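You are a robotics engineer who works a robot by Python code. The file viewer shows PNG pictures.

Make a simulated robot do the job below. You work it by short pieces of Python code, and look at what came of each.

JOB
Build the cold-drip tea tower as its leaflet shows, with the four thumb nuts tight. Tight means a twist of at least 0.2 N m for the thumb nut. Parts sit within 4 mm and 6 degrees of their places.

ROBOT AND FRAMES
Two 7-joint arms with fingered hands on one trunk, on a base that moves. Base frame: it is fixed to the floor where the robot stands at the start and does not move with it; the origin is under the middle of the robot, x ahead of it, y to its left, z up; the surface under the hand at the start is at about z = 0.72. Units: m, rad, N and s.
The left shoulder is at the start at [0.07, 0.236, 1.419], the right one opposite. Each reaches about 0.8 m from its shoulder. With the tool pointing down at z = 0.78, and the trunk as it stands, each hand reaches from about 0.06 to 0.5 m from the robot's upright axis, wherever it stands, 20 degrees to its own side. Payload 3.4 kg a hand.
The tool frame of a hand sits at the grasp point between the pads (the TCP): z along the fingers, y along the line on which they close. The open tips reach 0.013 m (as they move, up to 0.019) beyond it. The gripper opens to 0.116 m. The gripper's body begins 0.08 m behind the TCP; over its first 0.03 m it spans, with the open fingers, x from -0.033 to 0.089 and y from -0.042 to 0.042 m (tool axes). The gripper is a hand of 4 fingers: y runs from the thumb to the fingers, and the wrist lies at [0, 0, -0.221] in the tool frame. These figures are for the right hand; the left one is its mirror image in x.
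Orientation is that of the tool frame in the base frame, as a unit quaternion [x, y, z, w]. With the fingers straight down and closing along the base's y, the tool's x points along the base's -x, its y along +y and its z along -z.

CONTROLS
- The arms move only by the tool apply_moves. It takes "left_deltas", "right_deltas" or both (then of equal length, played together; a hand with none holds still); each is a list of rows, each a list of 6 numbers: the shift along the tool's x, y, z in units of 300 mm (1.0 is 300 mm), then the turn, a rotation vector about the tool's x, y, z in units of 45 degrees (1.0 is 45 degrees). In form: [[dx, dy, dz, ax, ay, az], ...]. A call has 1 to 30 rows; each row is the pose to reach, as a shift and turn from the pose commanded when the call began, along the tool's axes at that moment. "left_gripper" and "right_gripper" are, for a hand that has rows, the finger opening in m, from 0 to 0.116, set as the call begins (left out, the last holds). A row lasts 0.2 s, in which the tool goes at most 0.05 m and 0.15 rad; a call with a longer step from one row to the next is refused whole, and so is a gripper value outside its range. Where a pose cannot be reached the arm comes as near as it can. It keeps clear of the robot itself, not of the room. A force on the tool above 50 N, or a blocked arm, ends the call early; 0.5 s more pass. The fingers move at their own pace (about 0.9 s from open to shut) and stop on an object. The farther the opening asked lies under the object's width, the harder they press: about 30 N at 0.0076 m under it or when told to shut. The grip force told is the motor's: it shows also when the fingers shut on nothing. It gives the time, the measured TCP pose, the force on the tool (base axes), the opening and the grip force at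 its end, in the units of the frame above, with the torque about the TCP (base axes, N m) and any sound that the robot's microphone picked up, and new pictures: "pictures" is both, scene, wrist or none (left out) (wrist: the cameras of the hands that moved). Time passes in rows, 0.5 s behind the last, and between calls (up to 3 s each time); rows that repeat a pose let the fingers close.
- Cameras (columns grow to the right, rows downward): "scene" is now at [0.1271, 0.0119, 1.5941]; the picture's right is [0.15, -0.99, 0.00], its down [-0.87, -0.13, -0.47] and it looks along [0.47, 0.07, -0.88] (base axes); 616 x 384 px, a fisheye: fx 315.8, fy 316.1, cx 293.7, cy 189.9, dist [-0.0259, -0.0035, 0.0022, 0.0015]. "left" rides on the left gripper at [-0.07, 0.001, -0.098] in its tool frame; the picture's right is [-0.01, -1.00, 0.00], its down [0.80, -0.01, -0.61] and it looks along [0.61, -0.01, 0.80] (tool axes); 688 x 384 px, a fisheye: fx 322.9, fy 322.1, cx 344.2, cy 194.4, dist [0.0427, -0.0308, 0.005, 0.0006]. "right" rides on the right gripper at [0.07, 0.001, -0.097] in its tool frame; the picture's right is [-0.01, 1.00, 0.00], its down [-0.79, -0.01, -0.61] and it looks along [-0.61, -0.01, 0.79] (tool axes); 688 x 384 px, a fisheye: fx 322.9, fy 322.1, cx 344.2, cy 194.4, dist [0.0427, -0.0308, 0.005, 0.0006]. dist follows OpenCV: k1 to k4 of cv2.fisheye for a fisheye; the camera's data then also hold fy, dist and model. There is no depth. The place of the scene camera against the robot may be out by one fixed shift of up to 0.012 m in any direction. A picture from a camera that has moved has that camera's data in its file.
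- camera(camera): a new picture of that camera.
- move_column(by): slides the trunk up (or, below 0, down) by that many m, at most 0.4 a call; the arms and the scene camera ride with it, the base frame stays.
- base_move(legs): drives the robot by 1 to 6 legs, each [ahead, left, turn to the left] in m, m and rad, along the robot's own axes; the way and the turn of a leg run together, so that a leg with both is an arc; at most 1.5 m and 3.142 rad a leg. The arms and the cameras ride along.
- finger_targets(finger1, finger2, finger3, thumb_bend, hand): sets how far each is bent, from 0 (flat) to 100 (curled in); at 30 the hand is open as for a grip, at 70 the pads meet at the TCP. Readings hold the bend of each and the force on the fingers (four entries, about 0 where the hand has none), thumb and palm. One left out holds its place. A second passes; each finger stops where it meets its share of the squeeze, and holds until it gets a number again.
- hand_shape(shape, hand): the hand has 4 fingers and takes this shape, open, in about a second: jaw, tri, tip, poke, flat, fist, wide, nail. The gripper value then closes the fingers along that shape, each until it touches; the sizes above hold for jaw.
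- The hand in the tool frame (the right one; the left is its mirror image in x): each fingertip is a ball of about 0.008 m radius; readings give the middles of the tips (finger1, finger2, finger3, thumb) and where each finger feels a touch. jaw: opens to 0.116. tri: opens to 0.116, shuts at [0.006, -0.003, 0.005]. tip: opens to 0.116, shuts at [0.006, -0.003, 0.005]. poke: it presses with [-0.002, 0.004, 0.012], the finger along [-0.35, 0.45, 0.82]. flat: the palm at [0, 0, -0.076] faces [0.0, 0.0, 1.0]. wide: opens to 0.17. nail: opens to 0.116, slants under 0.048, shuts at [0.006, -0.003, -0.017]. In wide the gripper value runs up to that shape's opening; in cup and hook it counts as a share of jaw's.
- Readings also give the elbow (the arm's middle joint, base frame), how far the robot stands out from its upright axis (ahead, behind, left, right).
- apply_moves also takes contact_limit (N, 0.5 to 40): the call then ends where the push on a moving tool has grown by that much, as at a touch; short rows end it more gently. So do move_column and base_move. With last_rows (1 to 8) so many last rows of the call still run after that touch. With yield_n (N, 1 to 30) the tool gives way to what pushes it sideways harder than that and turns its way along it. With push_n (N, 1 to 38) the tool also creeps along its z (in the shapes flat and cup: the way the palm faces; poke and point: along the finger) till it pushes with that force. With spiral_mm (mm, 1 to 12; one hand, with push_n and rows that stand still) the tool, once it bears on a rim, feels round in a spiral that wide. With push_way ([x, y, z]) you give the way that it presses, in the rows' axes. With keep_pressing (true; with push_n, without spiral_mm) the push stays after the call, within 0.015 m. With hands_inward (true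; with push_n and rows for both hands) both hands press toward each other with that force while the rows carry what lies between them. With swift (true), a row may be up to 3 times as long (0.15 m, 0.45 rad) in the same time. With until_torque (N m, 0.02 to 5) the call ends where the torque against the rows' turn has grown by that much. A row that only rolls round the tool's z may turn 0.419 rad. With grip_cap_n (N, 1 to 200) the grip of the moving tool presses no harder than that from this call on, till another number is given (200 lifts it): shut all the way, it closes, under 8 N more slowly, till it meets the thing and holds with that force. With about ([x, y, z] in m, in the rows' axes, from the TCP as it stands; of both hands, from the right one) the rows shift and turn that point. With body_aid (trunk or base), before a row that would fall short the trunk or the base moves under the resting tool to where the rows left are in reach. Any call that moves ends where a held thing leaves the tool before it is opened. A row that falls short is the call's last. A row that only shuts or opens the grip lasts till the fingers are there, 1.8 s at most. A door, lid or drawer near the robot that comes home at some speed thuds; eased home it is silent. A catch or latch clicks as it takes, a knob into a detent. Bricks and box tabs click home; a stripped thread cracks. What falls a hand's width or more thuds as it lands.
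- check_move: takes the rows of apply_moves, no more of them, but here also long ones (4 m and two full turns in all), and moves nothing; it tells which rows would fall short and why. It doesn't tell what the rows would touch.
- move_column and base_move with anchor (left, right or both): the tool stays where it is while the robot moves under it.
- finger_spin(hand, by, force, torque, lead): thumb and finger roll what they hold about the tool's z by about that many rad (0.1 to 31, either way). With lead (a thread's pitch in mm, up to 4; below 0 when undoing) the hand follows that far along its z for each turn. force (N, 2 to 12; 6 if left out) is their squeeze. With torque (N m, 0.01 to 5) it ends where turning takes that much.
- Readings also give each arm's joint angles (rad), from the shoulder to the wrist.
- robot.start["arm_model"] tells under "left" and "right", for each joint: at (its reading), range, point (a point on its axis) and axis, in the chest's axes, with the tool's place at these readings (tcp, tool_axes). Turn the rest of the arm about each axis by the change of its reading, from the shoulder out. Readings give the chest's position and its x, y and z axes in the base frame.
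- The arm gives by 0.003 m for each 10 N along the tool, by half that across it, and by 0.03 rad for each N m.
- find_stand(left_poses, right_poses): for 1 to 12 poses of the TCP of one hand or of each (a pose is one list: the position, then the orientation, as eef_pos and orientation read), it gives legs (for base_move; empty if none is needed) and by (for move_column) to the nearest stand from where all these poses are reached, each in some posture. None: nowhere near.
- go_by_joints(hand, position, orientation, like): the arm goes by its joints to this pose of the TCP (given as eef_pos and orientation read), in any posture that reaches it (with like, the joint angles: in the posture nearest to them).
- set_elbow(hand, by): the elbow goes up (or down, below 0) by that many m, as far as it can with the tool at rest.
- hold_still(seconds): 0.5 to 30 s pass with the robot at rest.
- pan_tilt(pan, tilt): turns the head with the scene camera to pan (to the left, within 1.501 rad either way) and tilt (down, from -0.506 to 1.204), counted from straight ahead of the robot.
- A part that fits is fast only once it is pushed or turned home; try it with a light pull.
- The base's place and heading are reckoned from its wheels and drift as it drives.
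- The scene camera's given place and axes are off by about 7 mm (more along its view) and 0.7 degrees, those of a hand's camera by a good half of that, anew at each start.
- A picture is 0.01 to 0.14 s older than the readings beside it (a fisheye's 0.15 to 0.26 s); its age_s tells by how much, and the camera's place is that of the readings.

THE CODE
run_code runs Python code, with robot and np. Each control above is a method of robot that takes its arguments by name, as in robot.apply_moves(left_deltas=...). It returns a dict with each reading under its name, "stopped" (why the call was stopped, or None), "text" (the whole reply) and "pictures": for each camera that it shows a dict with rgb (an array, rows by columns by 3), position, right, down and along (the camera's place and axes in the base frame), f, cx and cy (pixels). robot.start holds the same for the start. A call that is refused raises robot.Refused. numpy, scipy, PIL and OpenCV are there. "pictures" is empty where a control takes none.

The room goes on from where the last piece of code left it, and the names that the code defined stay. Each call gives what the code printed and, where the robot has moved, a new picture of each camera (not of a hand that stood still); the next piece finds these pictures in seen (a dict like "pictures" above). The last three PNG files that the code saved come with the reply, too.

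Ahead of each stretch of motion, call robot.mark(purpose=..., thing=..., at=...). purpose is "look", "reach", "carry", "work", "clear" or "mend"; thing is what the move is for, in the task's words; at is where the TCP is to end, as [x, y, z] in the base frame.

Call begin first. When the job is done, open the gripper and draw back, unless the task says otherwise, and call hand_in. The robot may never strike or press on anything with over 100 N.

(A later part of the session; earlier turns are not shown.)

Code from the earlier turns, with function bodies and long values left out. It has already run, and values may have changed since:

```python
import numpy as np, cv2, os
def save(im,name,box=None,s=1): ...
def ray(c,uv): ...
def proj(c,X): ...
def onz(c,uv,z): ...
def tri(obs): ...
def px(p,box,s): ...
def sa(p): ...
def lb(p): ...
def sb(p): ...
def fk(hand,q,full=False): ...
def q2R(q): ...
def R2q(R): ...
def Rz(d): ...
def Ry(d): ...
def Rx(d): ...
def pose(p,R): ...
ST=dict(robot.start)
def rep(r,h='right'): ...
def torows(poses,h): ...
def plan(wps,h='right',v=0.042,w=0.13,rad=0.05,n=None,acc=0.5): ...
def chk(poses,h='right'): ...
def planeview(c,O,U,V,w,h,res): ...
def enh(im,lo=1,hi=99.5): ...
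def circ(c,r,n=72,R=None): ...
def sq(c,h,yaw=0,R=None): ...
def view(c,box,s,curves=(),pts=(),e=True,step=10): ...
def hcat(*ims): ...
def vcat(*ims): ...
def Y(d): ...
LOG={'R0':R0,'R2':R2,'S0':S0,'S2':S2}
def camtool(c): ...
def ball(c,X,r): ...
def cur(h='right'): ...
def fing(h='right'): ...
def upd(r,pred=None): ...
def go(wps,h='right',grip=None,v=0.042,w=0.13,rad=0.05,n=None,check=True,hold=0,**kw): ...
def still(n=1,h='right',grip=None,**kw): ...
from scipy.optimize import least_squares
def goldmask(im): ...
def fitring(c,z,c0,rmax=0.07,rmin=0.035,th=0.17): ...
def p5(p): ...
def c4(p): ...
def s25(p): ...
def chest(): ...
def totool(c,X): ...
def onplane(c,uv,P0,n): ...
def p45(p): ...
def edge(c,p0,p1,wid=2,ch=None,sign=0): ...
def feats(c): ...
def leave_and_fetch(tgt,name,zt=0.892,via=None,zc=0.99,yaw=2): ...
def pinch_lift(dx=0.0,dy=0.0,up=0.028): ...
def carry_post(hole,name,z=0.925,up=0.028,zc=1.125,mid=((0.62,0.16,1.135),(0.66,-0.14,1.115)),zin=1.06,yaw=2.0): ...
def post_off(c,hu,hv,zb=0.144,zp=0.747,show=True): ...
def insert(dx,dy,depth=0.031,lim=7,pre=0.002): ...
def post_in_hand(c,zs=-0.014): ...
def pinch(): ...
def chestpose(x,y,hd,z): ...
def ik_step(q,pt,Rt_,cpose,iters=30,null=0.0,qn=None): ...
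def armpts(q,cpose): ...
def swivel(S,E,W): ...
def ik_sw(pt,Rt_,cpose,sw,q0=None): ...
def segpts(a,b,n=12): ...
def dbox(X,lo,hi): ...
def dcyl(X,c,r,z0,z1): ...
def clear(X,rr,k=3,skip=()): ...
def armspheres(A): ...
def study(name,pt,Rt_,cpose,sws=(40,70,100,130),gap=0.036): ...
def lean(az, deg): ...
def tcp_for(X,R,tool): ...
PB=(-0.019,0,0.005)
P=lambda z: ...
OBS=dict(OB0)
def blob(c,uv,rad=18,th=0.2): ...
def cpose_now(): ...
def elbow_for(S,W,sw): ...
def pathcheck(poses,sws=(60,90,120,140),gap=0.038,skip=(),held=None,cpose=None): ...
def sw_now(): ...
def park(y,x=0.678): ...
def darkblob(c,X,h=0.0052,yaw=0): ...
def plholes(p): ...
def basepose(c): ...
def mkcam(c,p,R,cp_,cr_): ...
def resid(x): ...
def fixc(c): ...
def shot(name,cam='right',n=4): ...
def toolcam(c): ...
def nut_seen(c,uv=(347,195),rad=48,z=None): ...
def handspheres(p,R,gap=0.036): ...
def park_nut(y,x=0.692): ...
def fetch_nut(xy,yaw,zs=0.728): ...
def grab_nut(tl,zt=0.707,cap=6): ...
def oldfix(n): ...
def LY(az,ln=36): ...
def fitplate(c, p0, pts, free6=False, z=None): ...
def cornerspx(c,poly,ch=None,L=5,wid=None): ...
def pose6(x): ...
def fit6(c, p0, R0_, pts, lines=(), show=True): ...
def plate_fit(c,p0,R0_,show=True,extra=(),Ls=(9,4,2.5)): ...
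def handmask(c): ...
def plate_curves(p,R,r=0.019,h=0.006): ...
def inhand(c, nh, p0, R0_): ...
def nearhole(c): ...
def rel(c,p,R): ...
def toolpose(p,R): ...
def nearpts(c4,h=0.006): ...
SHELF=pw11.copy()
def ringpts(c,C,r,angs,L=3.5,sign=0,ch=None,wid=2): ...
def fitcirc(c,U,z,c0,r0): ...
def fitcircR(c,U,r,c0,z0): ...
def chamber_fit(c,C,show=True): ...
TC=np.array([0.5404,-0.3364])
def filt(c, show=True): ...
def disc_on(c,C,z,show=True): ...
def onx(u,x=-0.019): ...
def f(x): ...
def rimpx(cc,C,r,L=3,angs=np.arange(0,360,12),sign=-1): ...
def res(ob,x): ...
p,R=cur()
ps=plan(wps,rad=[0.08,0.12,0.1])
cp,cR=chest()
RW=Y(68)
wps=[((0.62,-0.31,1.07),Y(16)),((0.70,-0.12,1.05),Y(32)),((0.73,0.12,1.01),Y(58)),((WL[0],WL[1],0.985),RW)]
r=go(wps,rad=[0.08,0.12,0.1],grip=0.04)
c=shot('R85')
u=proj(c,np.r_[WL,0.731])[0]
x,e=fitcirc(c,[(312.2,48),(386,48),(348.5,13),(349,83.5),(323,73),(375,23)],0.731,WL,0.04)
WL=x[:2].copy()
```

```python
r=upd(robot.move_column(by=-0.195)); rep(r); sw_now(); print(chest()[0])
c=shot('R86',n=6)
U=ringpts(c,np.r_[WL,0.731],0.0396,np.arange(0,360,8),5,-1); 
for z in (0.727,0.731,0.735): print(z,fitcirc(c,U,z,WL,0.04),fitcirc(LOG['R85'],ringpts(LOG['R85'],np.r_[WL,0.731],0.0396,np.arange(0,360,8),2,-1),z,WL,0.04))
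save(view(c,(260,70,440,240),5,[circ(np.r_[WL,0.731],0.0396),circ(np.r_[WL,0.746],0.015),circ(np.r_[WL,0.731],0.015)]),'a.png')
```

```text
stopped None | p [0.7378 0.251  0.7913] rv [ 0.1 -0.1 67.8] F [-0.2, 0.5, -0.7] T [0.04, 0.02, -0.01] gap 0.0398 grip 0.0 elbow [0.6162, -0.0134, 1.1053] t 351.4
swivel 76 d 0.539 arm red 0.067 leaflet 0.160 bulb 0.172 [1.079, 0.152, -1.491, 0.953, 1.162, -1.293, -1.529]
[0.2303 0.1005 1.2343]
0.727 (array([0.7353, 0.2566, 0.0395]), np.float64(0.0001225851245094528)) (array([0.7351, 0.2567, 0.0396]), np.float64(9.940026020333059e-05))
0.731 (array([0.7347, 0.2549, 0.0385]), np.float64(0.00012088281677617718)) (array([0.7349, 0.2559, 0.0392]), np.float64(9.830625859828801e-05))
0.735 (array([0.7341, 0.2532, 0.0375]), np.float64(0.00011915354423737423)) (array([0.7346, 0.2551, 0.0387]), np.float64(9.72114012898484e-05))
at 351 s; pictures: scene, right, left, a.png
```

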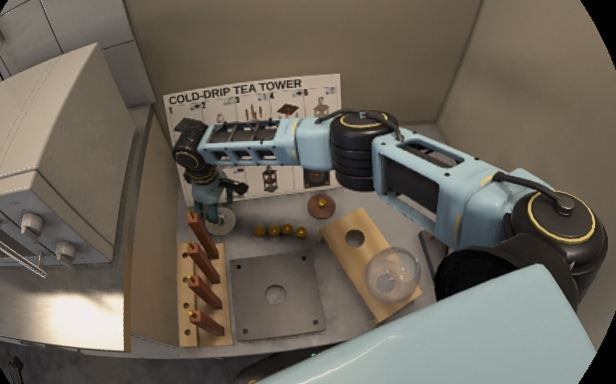

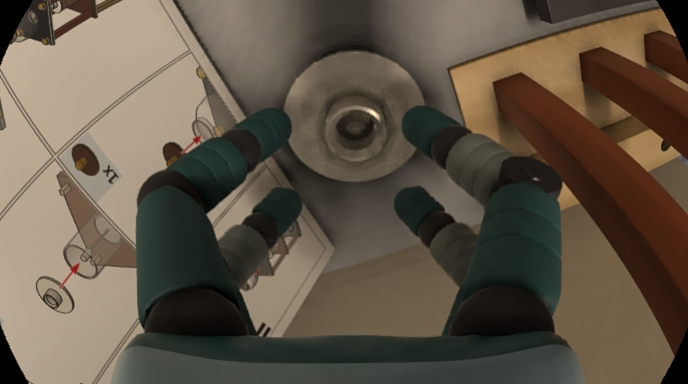

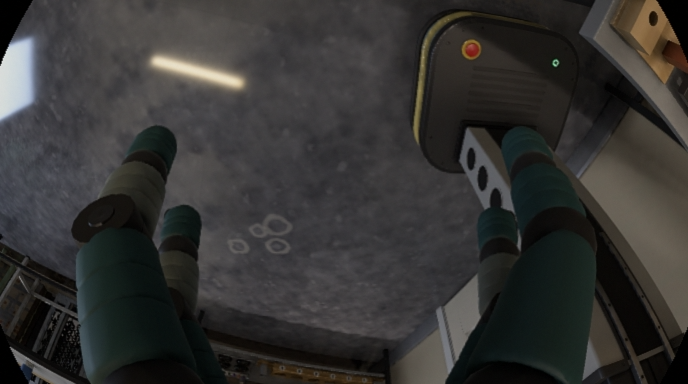

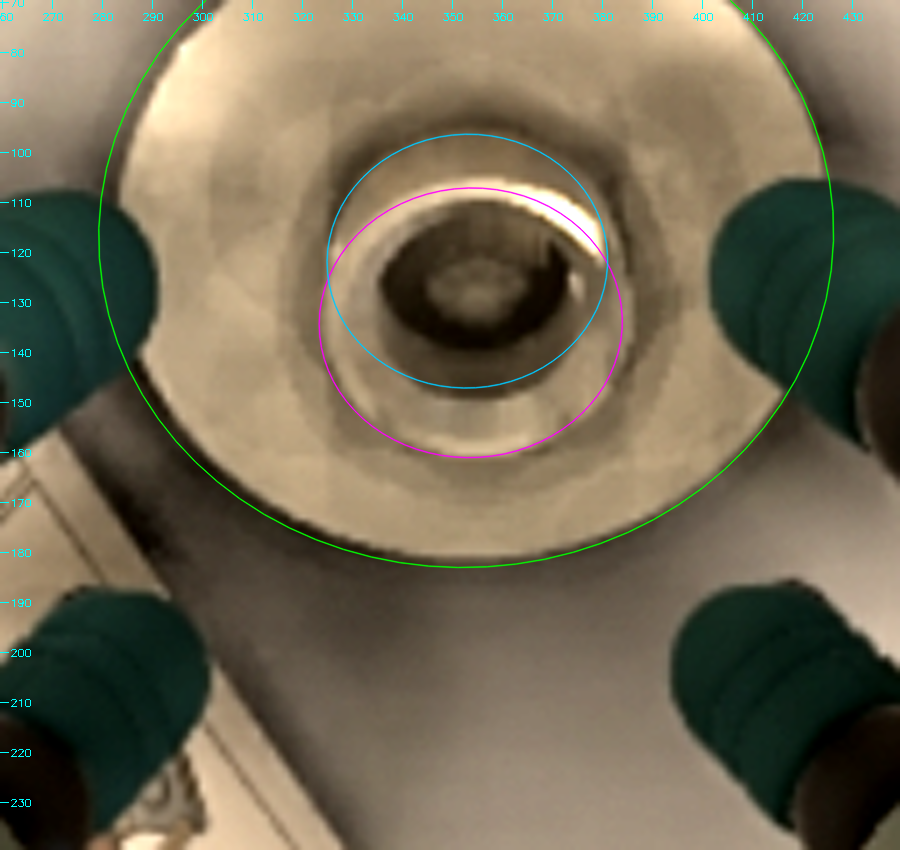

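```python
WL=np.array([0.7352,0.2566])
r=go([((WL[0],WL[1],0.765),RW),((WL[0],WL[1],0.7425),RW)],v=0.008,rad=0.01,contact_limit=3); sw_now()
c=shot('R87',n=6)
U=ringpts(c,np.r_[WL,0.727],0.0395,248+np.r_[np.arange(-45,46,6),np.arange(165,196,5)],5,-1); x,e=fitcircR(c,U,0.0395,WL,0.727); print(x,e,totool(c,x))
save(view(c,(230,60,470,280),4,[circ(np.r_[WL,0.727],0.0395),circ(np.r_[WL,0.743],0.0153)]),'a.png')
```

```text
stopped stopped in row 9 (right hand): the force on the tool changed by as much as was asked; the commanded pose now lies on the row's line, as far along as the tool got | p [0.7358 0.2568 0.7451] rv [ 0.  -0.  67.8] F [0.1, -0.5, -0.3] T [-0.03, -0.01, -0.03] gap 0.0401 grip 0.0 elbow [0.5902, 0.0156, 1.0876] t 354.3
swivel 74 d 0.562 arm red 0.036 leaflet 0.140 bulb 0.161 [1.011, 0.017, -1.492, 0.696, 1.143, -1.189, -1.63]
[0.7359 0.2551 0.7268] 0.00010134732003968389 [[ 0.0014 -0.0008  0.0183]]
at 354 s; pictures: scene, right, a.png
```

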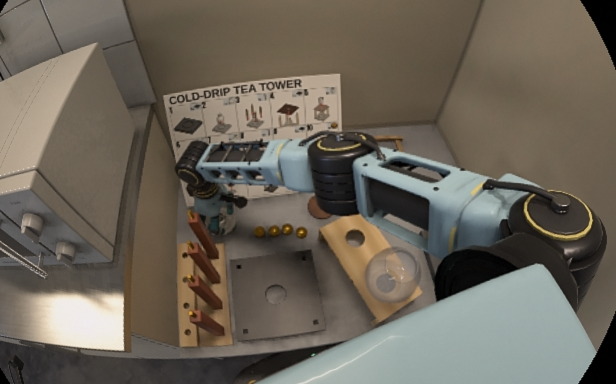

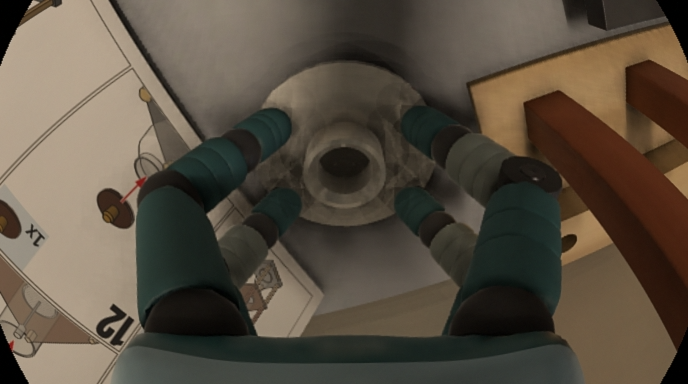

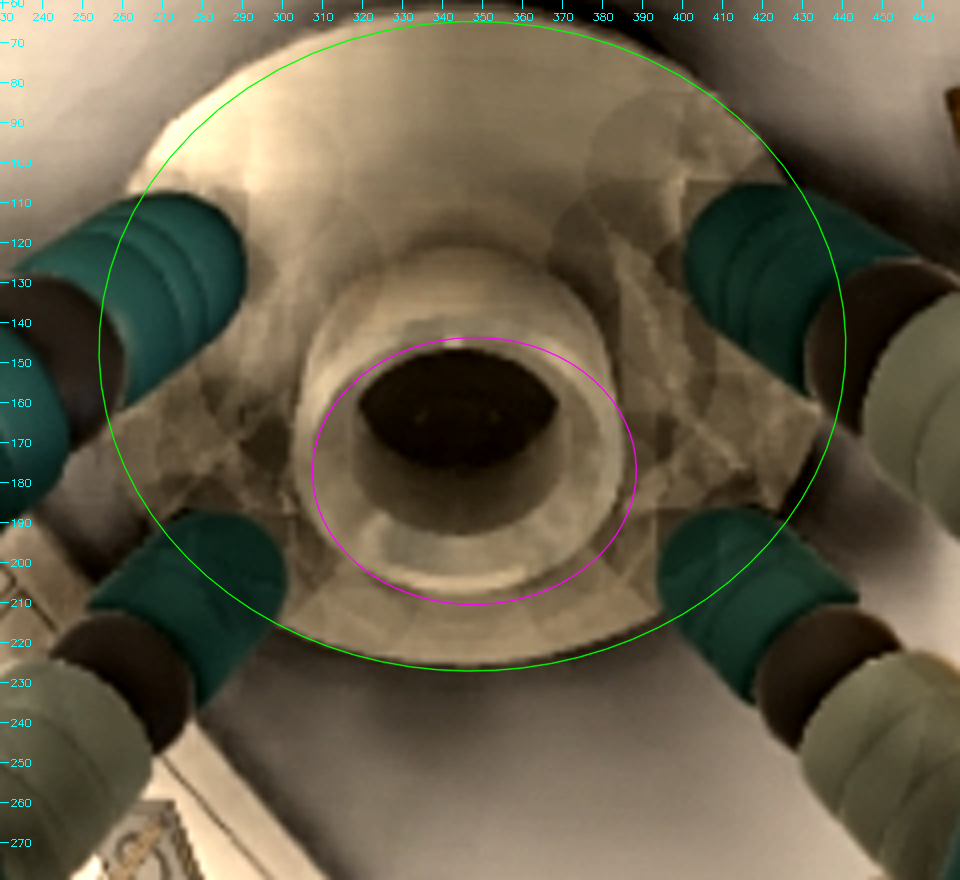

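```python
p,R=cur()
r=go([(p+[0,0,0.0012],R)],v=0.004,grip=0.0,grip_cap_n=8,hold=4); fing()
c=shot('R88',n=6)
U=ringpts(c,np.r_[WL,0.727],0.0395,248+np.r_[np.arange(-45,46,6),np.arange(110,125,5),np.arange(235,250,5)],5,-1); x,e=fitcircR(c,U,0.0395,WL,0.727); print(x,e,totool(c,x))
save(view(c,(230,50,470,280),4,[circ(x,0.0395),circ(x+[0,0,0.016],0.0153)]),'a.png')
```

```text
stopped None | p [0.7355 0.2559 0.7465] rv [-0.  -0.1 67.8] F [0.5, 0.7, 0.7] T [-0.01, -0.01, 0.01] gap 0.0053 grip 5.4 elbow [0.5916, 0.0111, 1.0894] t 357.6
{'right_finger_gap': 0.0053, 'right_shape': 'tri', 'right_bend': [67.0, 67.0, 69.0, 71.0], 'right_finger forces': [4.0, 4.5, 3.9, 0.0, 4.0, 0.0], 'right_fingertips': [[0.0185, 0.0138, 0.0036], [-0.0194, 0.0131, 0.0039], [-0.0197, -0.0109, 0.004], [0.0191, -0.0078, 0.0037]], 'right_touch': [[0.0146, 0.009, 0.0037], [-0.0143, 0.009, 0.0037], [-0.0152, -0.005, 0.0045], [0.0149, -0.0032, 0.0042]]}
[0.7338 0.2561 0.7272] 8.749622587288577e-05 [[0.0005 0.0017 0.0193]]
at 358 s; pictures: scene, right, a.png
```

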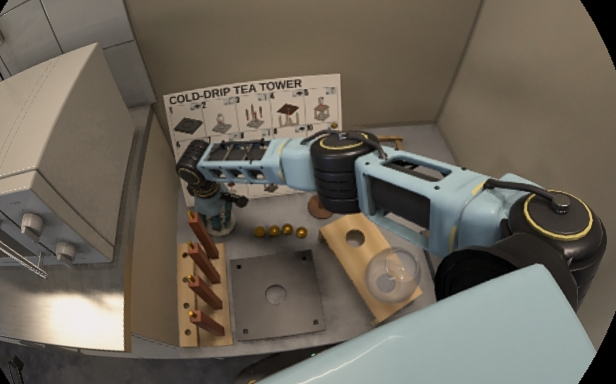

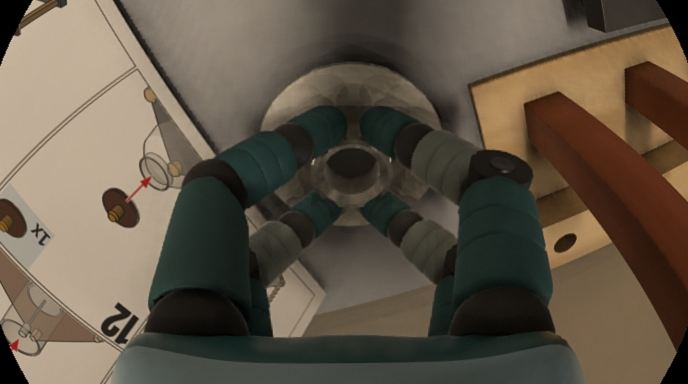

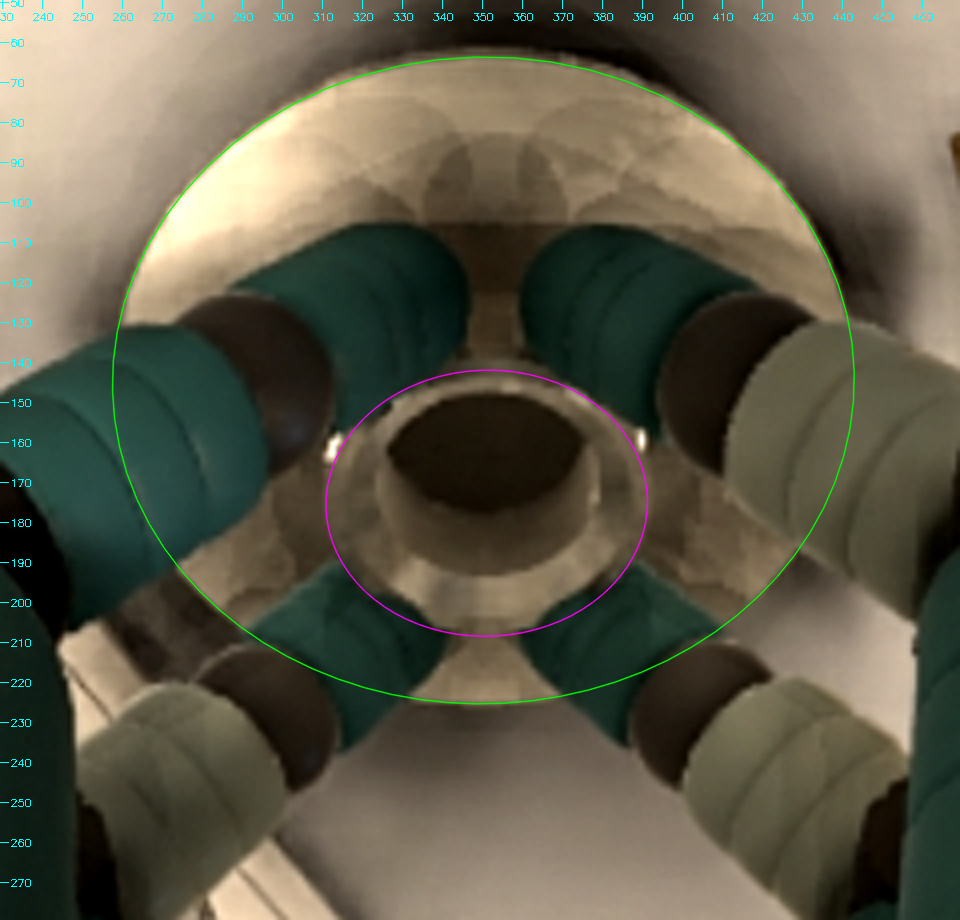

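```python
p,R=cur()
robot.mark(purpose='carry',thing='white lid',at=[float(TC[0]),float(TC[1]),1.042])
r=go([(p+[0,0,0.02],R)],v=0.007); fing()
def wl(c,T0=(0.0005,0.0017,0.0193)):
    ct=toolcam(c); U=[]
    C=np.array(T0)
    U=ringpts(ct,C,0.0395,np.r_[np.arange(-45,46,6),np.arange(110,125,5),np.arange(235,250,5)],4,0)
    s=least_squares(lambda p:np.linalg.norm(onz(ct,U,p[2])[:,:2]-p[:2],axis=1)-0.0395,C,loss='soft_l1',f_scale=0.0003); print('lid in tool',s.x,np.median(abs(s.fun))); return s.x
c=shot('R89',n=6); WT=wl(c); wl(LOG['R88'])
save(hcat(view(LOG['R88'],(240,50,460,250),3),view(c,(240,50,460,250),3)),'a.png')
```

```text
stopped None | p [0.7352 0.2551 0.7668] rv [ 0.  -0.1 67.8] F [-0.7, 0.0, -1.4] T [0.02, 0.04, -0.01] gap 0.0061 grip 7.8 elbow [0.6029, -0.0003, 1.0987] t 358.9
{'right_finger_gap': 0.0061, 'right_shape': 'tri', 'right_bend': [68.0, 67.0, 69.0, 72.0], 'right_finger forces': [6.1, 7.3, 7.0, 0.0, 6.6, 0.1], 'right_fingertips': [[0.019, 0.0118, 0.0036], [-0.0188, 0.012, 0.0037], [-0.0197, -0.0109, 0.004], [0.0191, -0.0078, 0.0037]], 'right_touch': [[0.0147, 0.0088, 0.0037], [-0.0139, 0.0087, 0.004], [-0.0142, -0.0047, 0.004], [0.0133, -0.0032, 0.0039]]}
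lid in tool [0.0012 0.0016 0.0184] 0.00025925252424876047
lid in tool [0.0006 0.0018 0.0191] 0.00019460421923338592
at 359 s; pictures: scene, right, a.png
```

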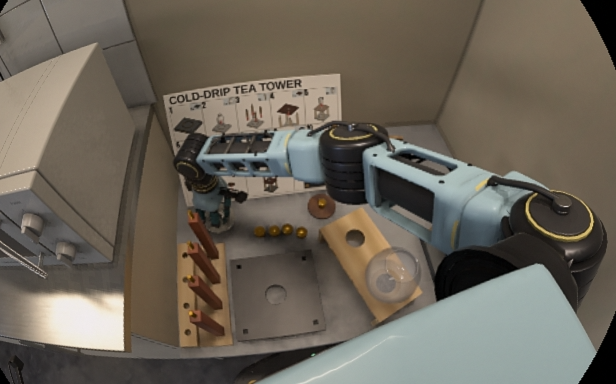

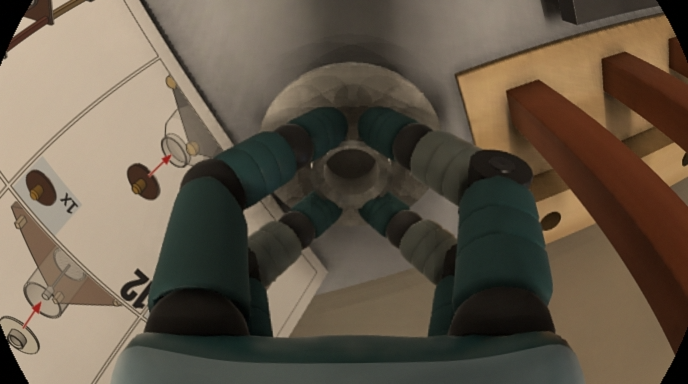

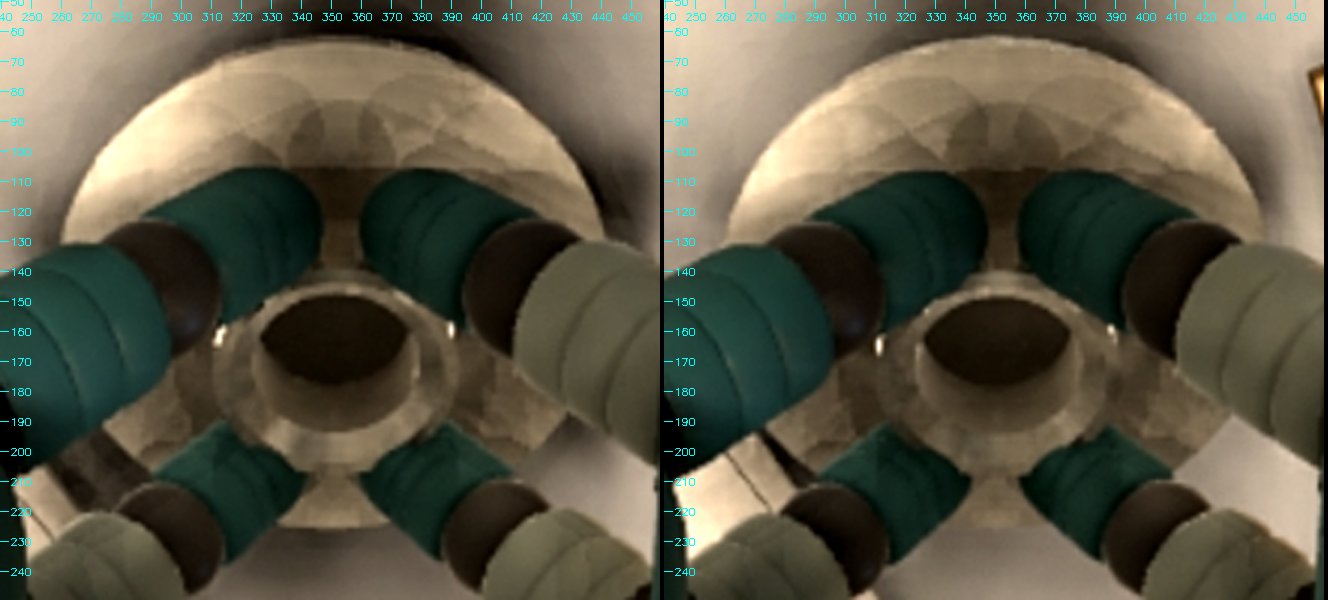

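```python
r=upd(robot.move_column(by=0.192)); rep(r); fing(); print(chest()[0])
c=shot('R90',n=4); WT=wl(c); assert abs(WT[2]-0.019)<0.0025
OBS.pop('white',None); TC=np.array([0.5405,-0.3365]); RL=Y(12)
t=tcp_for(np.r_[TC,1.035],RL,WT)
wps=[((0.735,0.17,1.02),Y(60)),((0.70,-0.12,1.07),Y(35)),((0.62,-0.30,1.08),Y(17)),((t[0],t[1],1.075),RL),(t,RL)]
ps=plan(wps,rad=[0.08,0.12,0.06,0.015]); pathcheck(ps,sws=(90,140),gap=0.01,held=(circ([0,0,0.023],0.036,12),np.full(12,0.005)))
r=go(wps,rad=[0.08,0.12,0.06,0.015]); sw_now()
c=shot('R91',n=8); WT=wl(c)
Lc=c['tcp']+c['Rt']@WT; print(Lc)
save(view(c,(220,20,480,280),3.5,[circ(Lc,0.0395),circ(np.r_[TC,1.0194],0.0378),circ(np.r_[TC,0.9226],0.0378)]),'a.png')
save(view(c,(0,0,688,384),2,plate_curves(SHELF,Rz(1.5)),step=50),'b.png')
```

```text
stopped None | p [0.7353 0.2551 0.9582] rv [ 0.  -0.  67.8] F [0.6, 0.6, -0.6] T [0.02, -0.01, -0.02] gap 0.0061 grip 8.2 elbow [0.6026, -0.0022, 1.288] t 361.9
{'right_finger_gap': 0.0061, 'right_shape': 'tri', 'right_bend': [68.0, 68.0, 69.0, 72.0], 'right_finger forces': [6.3, 7.5, 7.1, 0.1, 6.7, 0.1], 'right_fingertips': [[0.019, 0.0118, 0.0036], [-0.0188, 0.012, 0.0037], [-0.0197, -0.0109, 0.004], [0.0191, -0.0078, 0.0037]], 'right_touch': [[0.0138, 0.009, 0.0038], [-0.0142, 0.0082, 0.0043], [-0.0148, -0.0055, 0.0035], [0.0144, -0.0033, 0.0039]]}
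[0.2321 0.1001 1.4247]
lid in tool [0.001  0.0015 0.0187] 0.0003867700419165239
hand: chamber 0.020 red 0.058 wall 0.089 shelf 0.121
held: chamber 0.006 red 0.042 wall 0.102 shelf 0.107
 arm 90 wall 0.067 chamber 0.215 red 0.219
 arm 140 wall 0.081 chamber 0.215 red 0.219
 d 0.321..0.541 19 rows every row is in reach
stopped None | p [ 0.5466 -0.3383  1.0555] rv [ 0.1  0.1 12.6] F [-0.1, 0.3, -0.3] T [-0.01, 0.01, -0.02] gap 0.006 grip 7.8 elbow [0.3609, -0.3524, 1.5181] t 367.2
swivel 137 d 0.329 arm wall 0.075 chamber 0.216 postFR 0.313 [0.848, 2.25, -1.817, 2.136, 1.55, -0.648, -1.569]
lid in tool [0.0011 0.0011 0.0192] 0.00021629833208272609
[ 0.5452 -0.3374  1.0364]
at 367 s; pictures: scene, right, left, a.png, b.png
```

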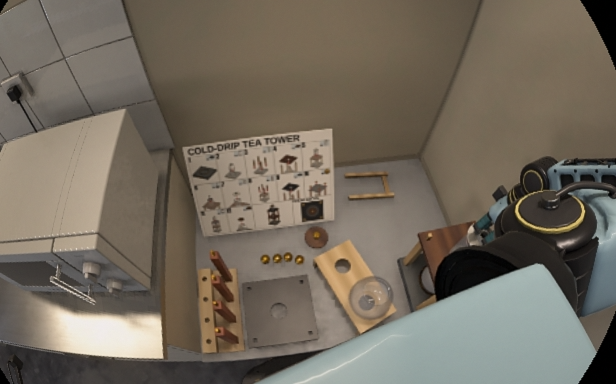

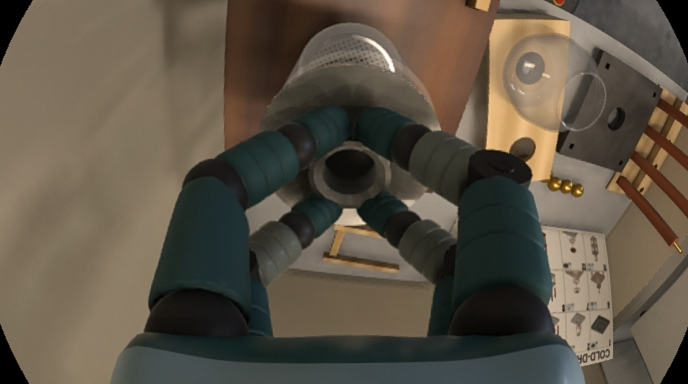

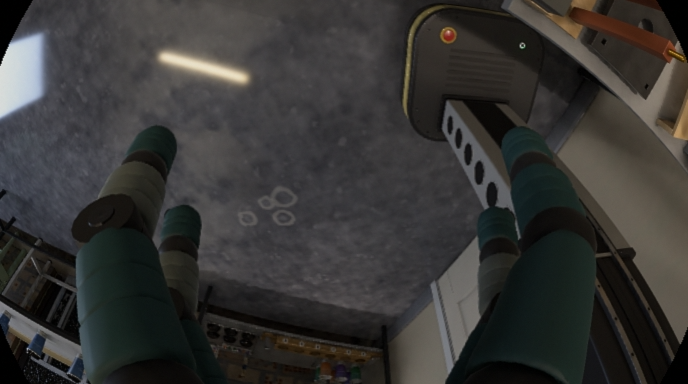

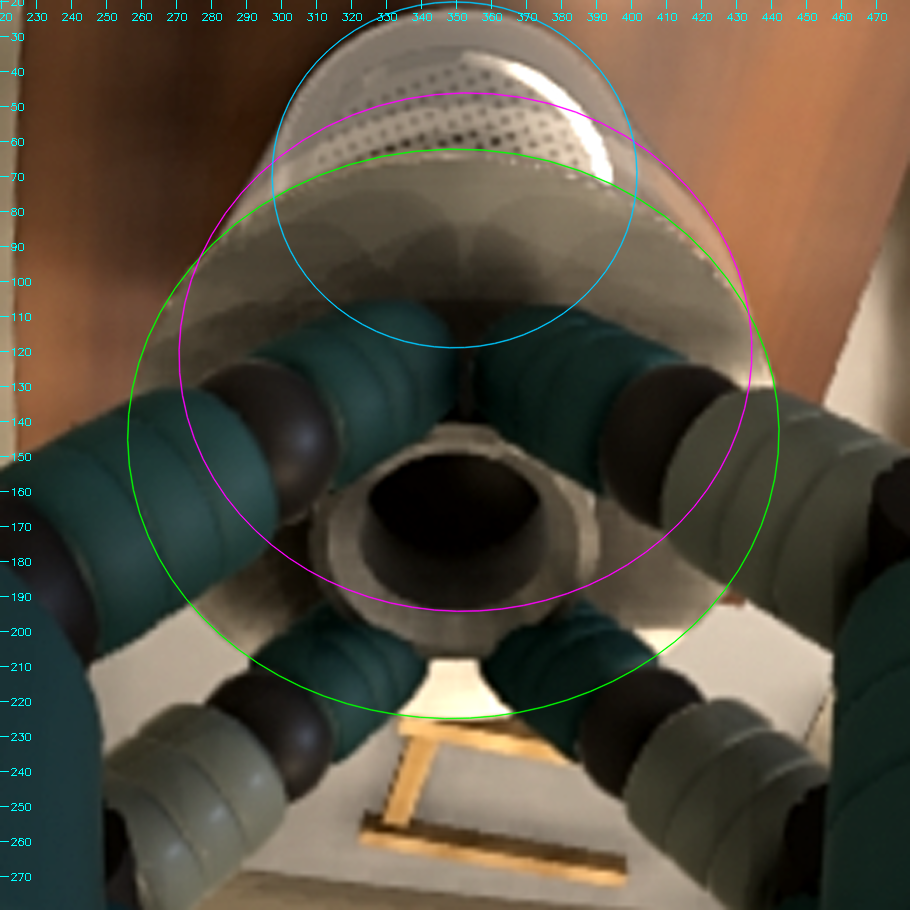

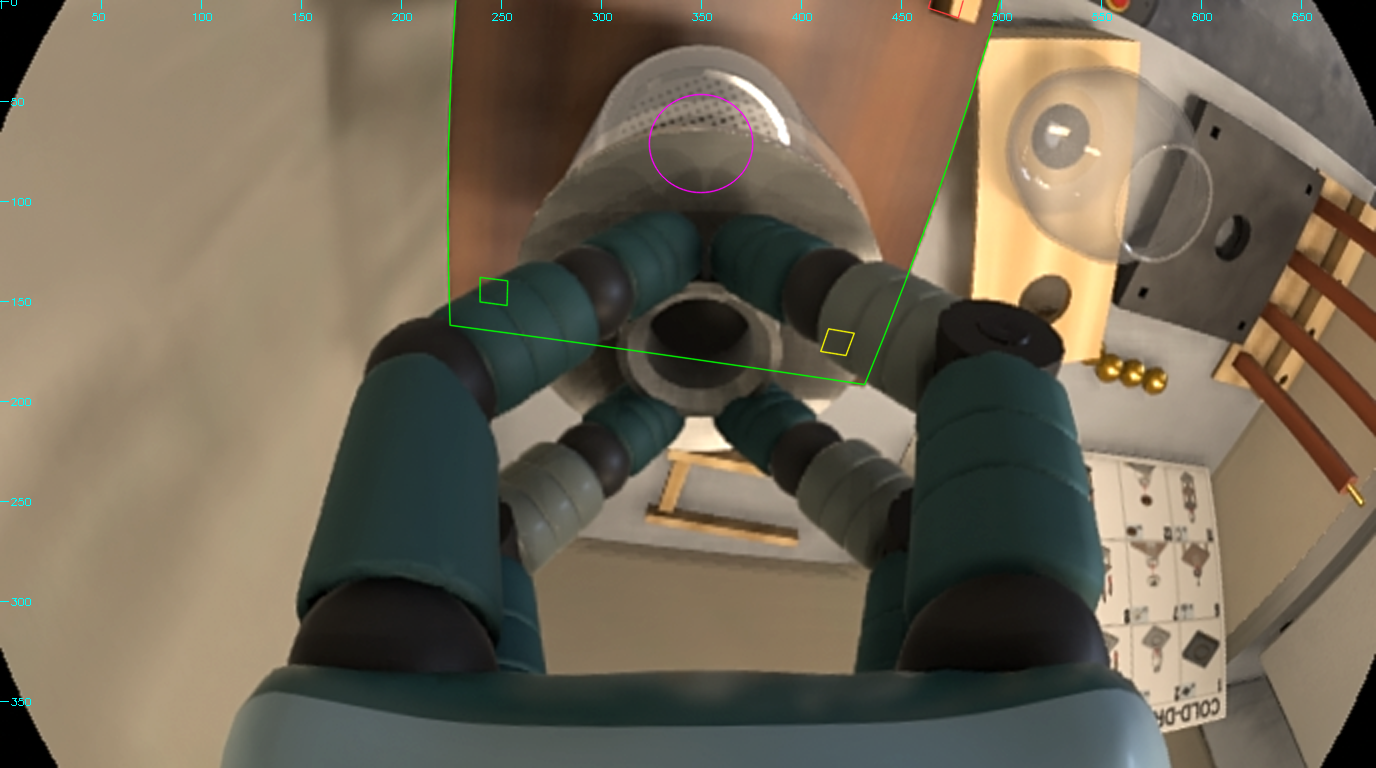

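```python
save(hcat(view(c,(280,10,430,110),5,[circ(np.r_[TC,1.0194],0.0378),circ(np.r_[TC,1.0194],0.0342)]),view(c,(280,10,430,110),5)),'a.png')
for cc in (LOG['R83'],c):
    U=ringpts(cc,np.r_[TC,0.9215],0.0372,192+np.arange(-70,71,5),3,-1,(0,0,1)); print(fitcirc(cc,U,0.9215,TC,0.0372))
```

```text
(array([ 0.5422, -0.3357,  0.0383]), np.float64(4.9627942587927854e-05))
(array([ 0.5426, -0.336 ,  0.0383]), np.float64(5.893757352085777e-05))
at 367 s; pictures: a.png
```

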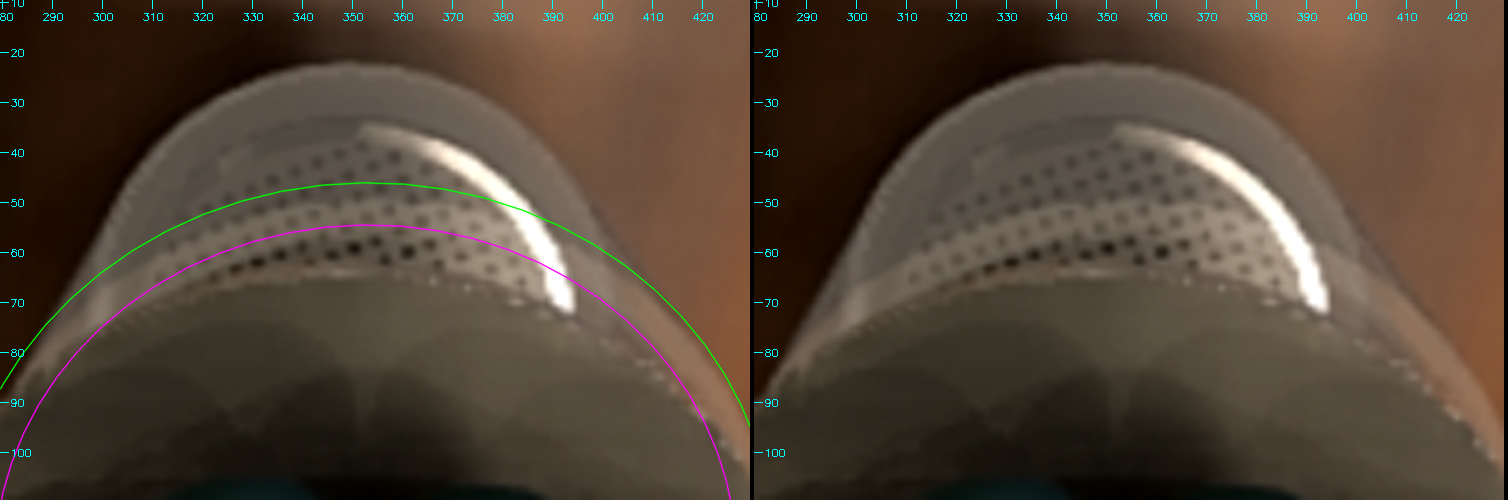

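```python
p,R=cur(); d=np.array([-0.0039,0.0008,0])
r=go([(p+d+[0,0,-0.004],R),(p+d+[0,0,-0.017],R)],v=0.003,rad=0.001,contact_limit=2.5); fing()
c=shot('R92',n=8); WT=wl(c); Lc=c['tcp']+c['Rt']@WT; print(Lc)
U=ringpts(c,np.r_[TC,0.9215],0.0372,192+np.arange(-70,71,5),3,-1,(0,0,1)); print(fitcirc(c,U,0.9215,TC,0.0372))
save(view(c,(240,10,460,240),4,[circ(np.r_[0.542,-0.3362,1.0194],0.0378)]),'a.png')
```

```text
stopped stopped in row 8 (right hand): the force on the tool changed by as much as was asked; the commanded pose now lies on the row's line, as far along as the tool got | p [ 0.5413 -0.3369  1.0441] rv [ 0.2 -0.  12.1] F [-0.2, -0.3, -0.1] T [0.01, -0.04, -0.01] gap 0.006 grip 7.8 elbow [0.3666, -0.3519, 1.5149] t 369.3
{'right_finger_gap': 0.006, 'right_shape': 'tri', 'right_bend': [69.0, 68.0, 69.0, 72.0], 'right_finger forces': [7.2, 8.9, 8.9, 0.1, 7.7, 0.0], 'right_fingertips': [[0.0191, 0.0108, 0.0034], [-0.0186, 0.0107, 0.0037], [-0.0197, -0.0109, 0.004], [0.0183, -0.0059, 0.0024]], 'right_touch': [[0.0134, 0.0083, 0.0034], [-0.0152, 0.008, 0.0035], [-0.0147, -0.0059, 0.004], [0.0145, -0.0039, 0.0035]]}
lid in tool [0.0004 0.0008 0.0189] 0.0003501336576547248
[ 0.5407 -0.3362  1.0253]
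(array([ 0.5425, -0.3355,  0.0383]), np.float64(5.371244456502111e-05))
at 369 s; pictures: scene, right, a.png
```

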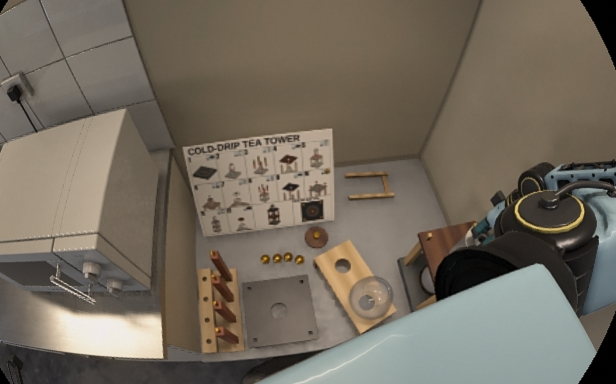

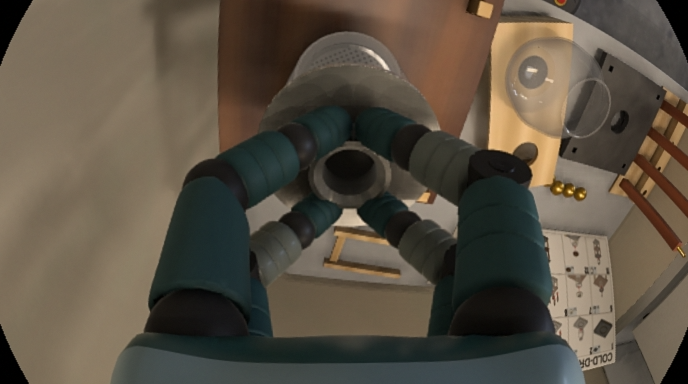

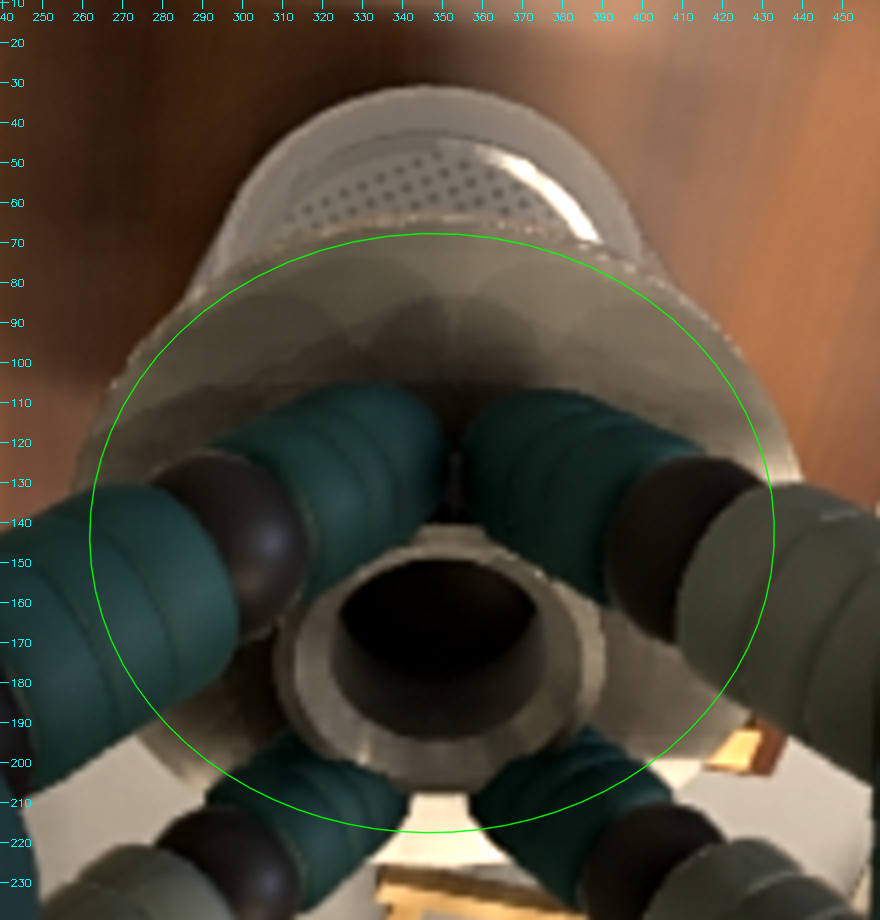

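```python
p,R=cur()
robot.mark(purpose='clear',thing='white lid',at=[float(p[0]),float(p[1]),1.08])
still(1,grip=0.036,grip_cap_n=200); assert max(ST['right_finger forces'])<1
c=shot('R93',n=6)
OBS['chamber']=lambda X:np.minimum(dcyl(X,TC,0.04,0.919,1.025),dcyl(X,TC,0.0155,0.919,1.041))
RED=np.array([[0.463,0.266],[0.5235,0.2675],[0.5835,0.2692],[0.644,0.2705]])
p,R=cur(); tg=tcp_for(np.r_[RED[0],0.94],Y(1.5),PB)
wps=[((p[0],p[1],1.08),R),((0.68,-0.19,1.07),Y(8)),((0.62,0.10,1.03),Y(3)),((tg[0],tg[1],1.0),Y(1.5)),(tg,Y(1.5))]
ps=plan(wps,rad=[0.02,0.12,0.12,0.04]); pathcheck(ps[2:],sws=(90,140),gap=0.036)
save(view(c,(230,20,470,250),4,[circ(np.r_[0.542,-0.3362,1.0245],0.0395),circ(np.r_[0.542,-0.3362,1.040],0.0153)]),'a.png')
```

```text
stopped None | p [ 0.5408 -0.3371  1.0438] rv [ 0.2 -0.  12.1] F [0.1, 0.4, 0.3] T [0.02, -0.01, 0.0] gap 0.037 grip 0.0 elbow [0.3666, -0.3519, 1.5149] t 370.2
hand: red -0.005 chamber 0.027 postFL 0.122 wall 0.127
 arm 90 wall 0.063 red 0.183 chamber 0.221
 arm 140 wall 0.086 red 0.183 chamber 0.221
 d 0.308..0.450 19 rows every row is in reach
at 370 s; pictures: scene, right, a.png
```

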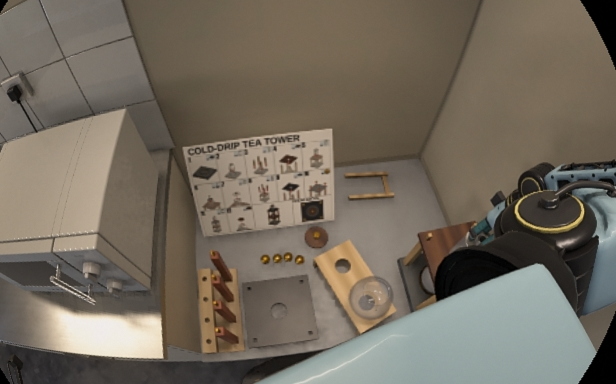

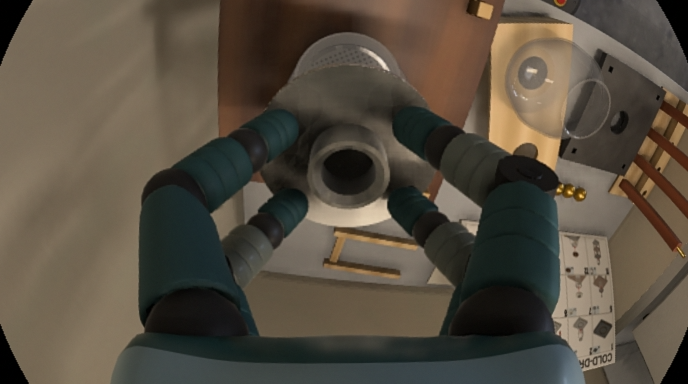

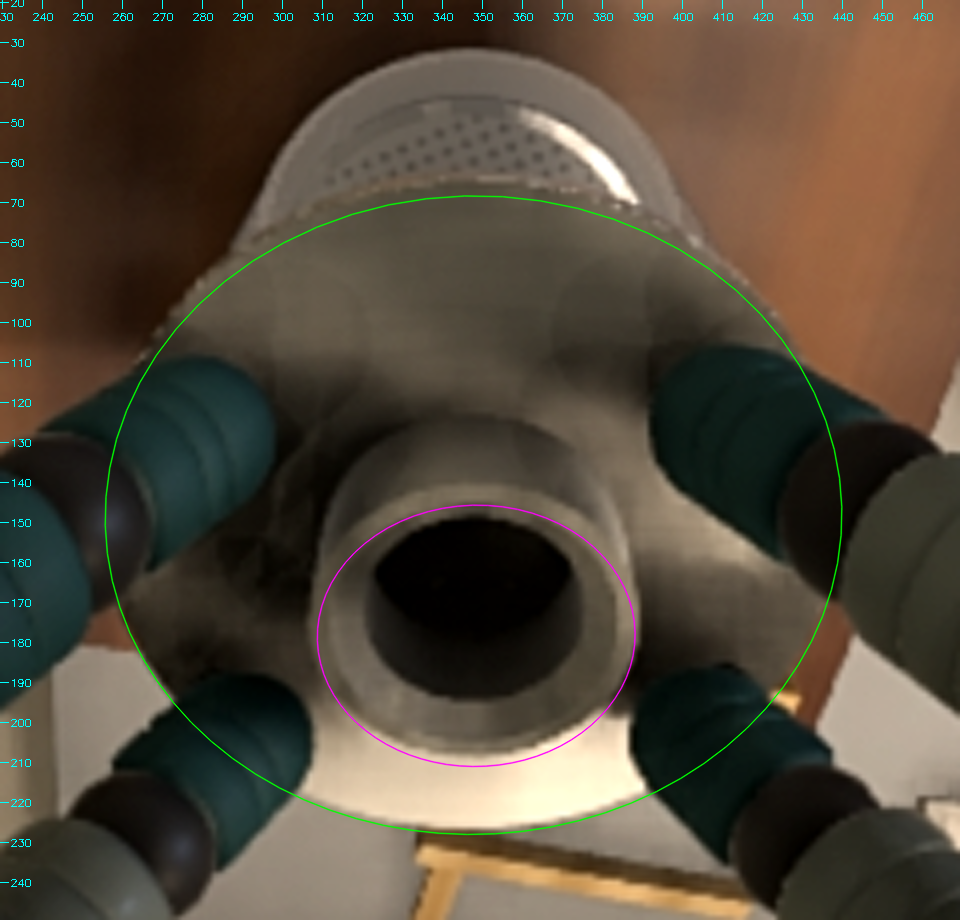

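```python
robot.mark(purpose='reach',thing='red post 1',at=[float(tg[0]),float(tg[1]),0.906])
r=go(wps,rad=[0.02,0.12,0.12,0.04]); sw_now()
c=shot('R94',n=6)
def redcurves(P,zs=0.916,yaw=1.5): return [sq(np.r_[P,zs],0.0095,yaw),circ(np.r_[P,zs+0.024],0.003),sq(np.r_[P,0.73],0.0095,yaw)]
save(view(c,(270,40,430,280),4,redcurves(RED[0])),'a.png')
```

```text
stopped None | p [0.4446 0.2635 0.9427] rv [-0.2  0.1  1.7] F [-0.3, -0.5, -0.6] T [0.02, -0.01, -0.05] gap 0.037 grip 0.0 elbow [0.5498, -0.0161, 1.221] t 375.7
swivel 54 d 0.446 arm red 0.182 bulb 0.271 chamber 0.284 [0.726, 0.079, -1.663, 1.59, 0.721, -1.466, 0.386]
at 376 s; pictures: scene, right, a.png
```

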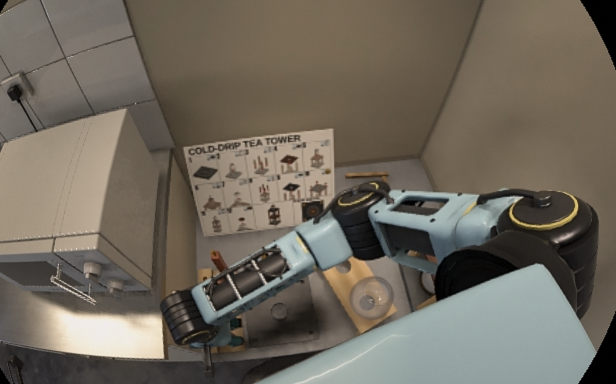

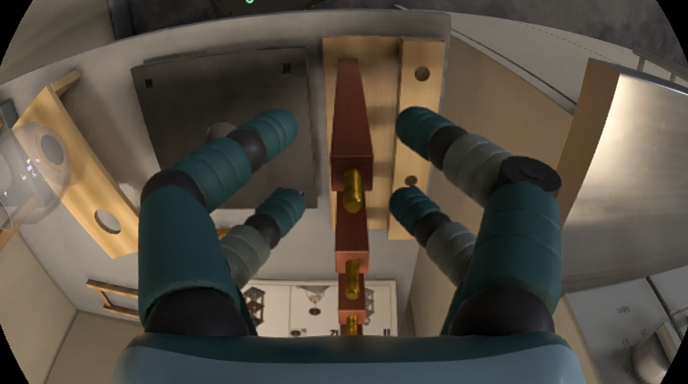

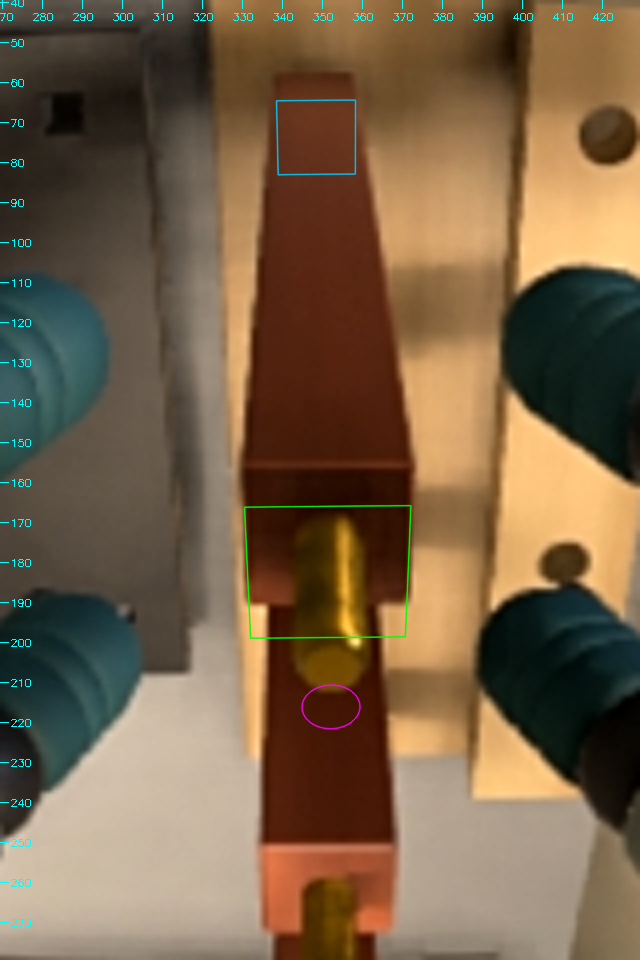

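```python
def fitpost(c,top,bot=None,h=0.0095,P0=None,zs0=0.916,zb=0.73,yaw=1.5,free_h=False):
    K=np.array([[-1,-1],[-1,1],[1,-1],[1,1]],float)@Rz(yaw)[:2,:2].T
    def f(x):
        hh=x[3] if free_h else h
        r=[proj(c,np.r_[x[:2]+hh*K[i],x[2]])[0]-u for i,u in enumerate(top) if u is not None]
        if bot: r+=[proj(c,np.r_[x[:2]+hh*K[i],zb])[0]-u for i,u in enumerate(bot)]
        return np.concatenate(r+[[ (x[3]-h)*(1 if free_h else 1e3)]])
    s=least_squares(f,np.r_[P0,zs0,h],x_scale=0.001); print(s.x.round(5),s.fun.round(1),'tool',totool(c,s.x[:3])[0]); return s.x
top=[(330.3,155.8),(372.8,155.3),(331.3,190),(371.7,189.8)]
for zb in (0.725,0.73,0.735): x=fitpost(c,top,[(338,57.5),(357.5,57.5)],P0=RED[0],zb=zb,free_h=True)
x2=fitpost(c,[(334.5,250.5),(368.5,250.3),(335.3,272.5),(367.8,272)],P0=RED[1],h=x[3])
x=fitpost(c,top,[(338,57.5),(357.5,57.5)],P0=RED[0],zb=0.73,free_h=True)
d=ray(c,(352,206.5))[0]; t=(x[0]-c['position'][0])/d[0]; print('stud top',c['position']+t*d, 'dia',(361.3-343)/322*t)
```

```text
[0.457  0.2658 0.9167 0.0095] [-0.4 -0.1 -0.1  0.   0.2  0.1 -0.4 -0.   0.5  0.1  0.7 -0.1  0. ] tool [-0.0125  0.002   0.026 ]
[0.4557 0.2657 0.9187 0.0094] [-0.4 -0.1 -0.1  0.   0.2  0.1 -0.4 -0.   0.5  0.1  0.7 -0.1 -0. ] tool [-0.0112  0.002   0.024 ]
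[0.4544 0.2657 0.9207 0.0092] [-0.4 -0.1 -0.1  0.   0.2  0.1 -0.4 -0.   0.5  0.1  0.7 -0.1 -0. ] tool [-0.0099  0.002   0.022 ]
[0.5114 0.2672 0.9229 0.0092] [-0.2  0.1  0.3  0.   0.1 -0.2 -0.2  0.   0. ] tool [-0.0669  0.0017  0.0198]
[0.4557 0.2657 0.9187 0.0094] [-0.4 -0.1 -0.1  0.   0.2  0.1 -0.4 -0.   0.5  0.1  0.7 -0.1 -0. ] tool [-0.0112  0.002   0.024 ]
stud top [0.4557 0.2657 0.9425] dia 0.007230322072018633
at 376 s; pictures: none, as the robot has not moved
```

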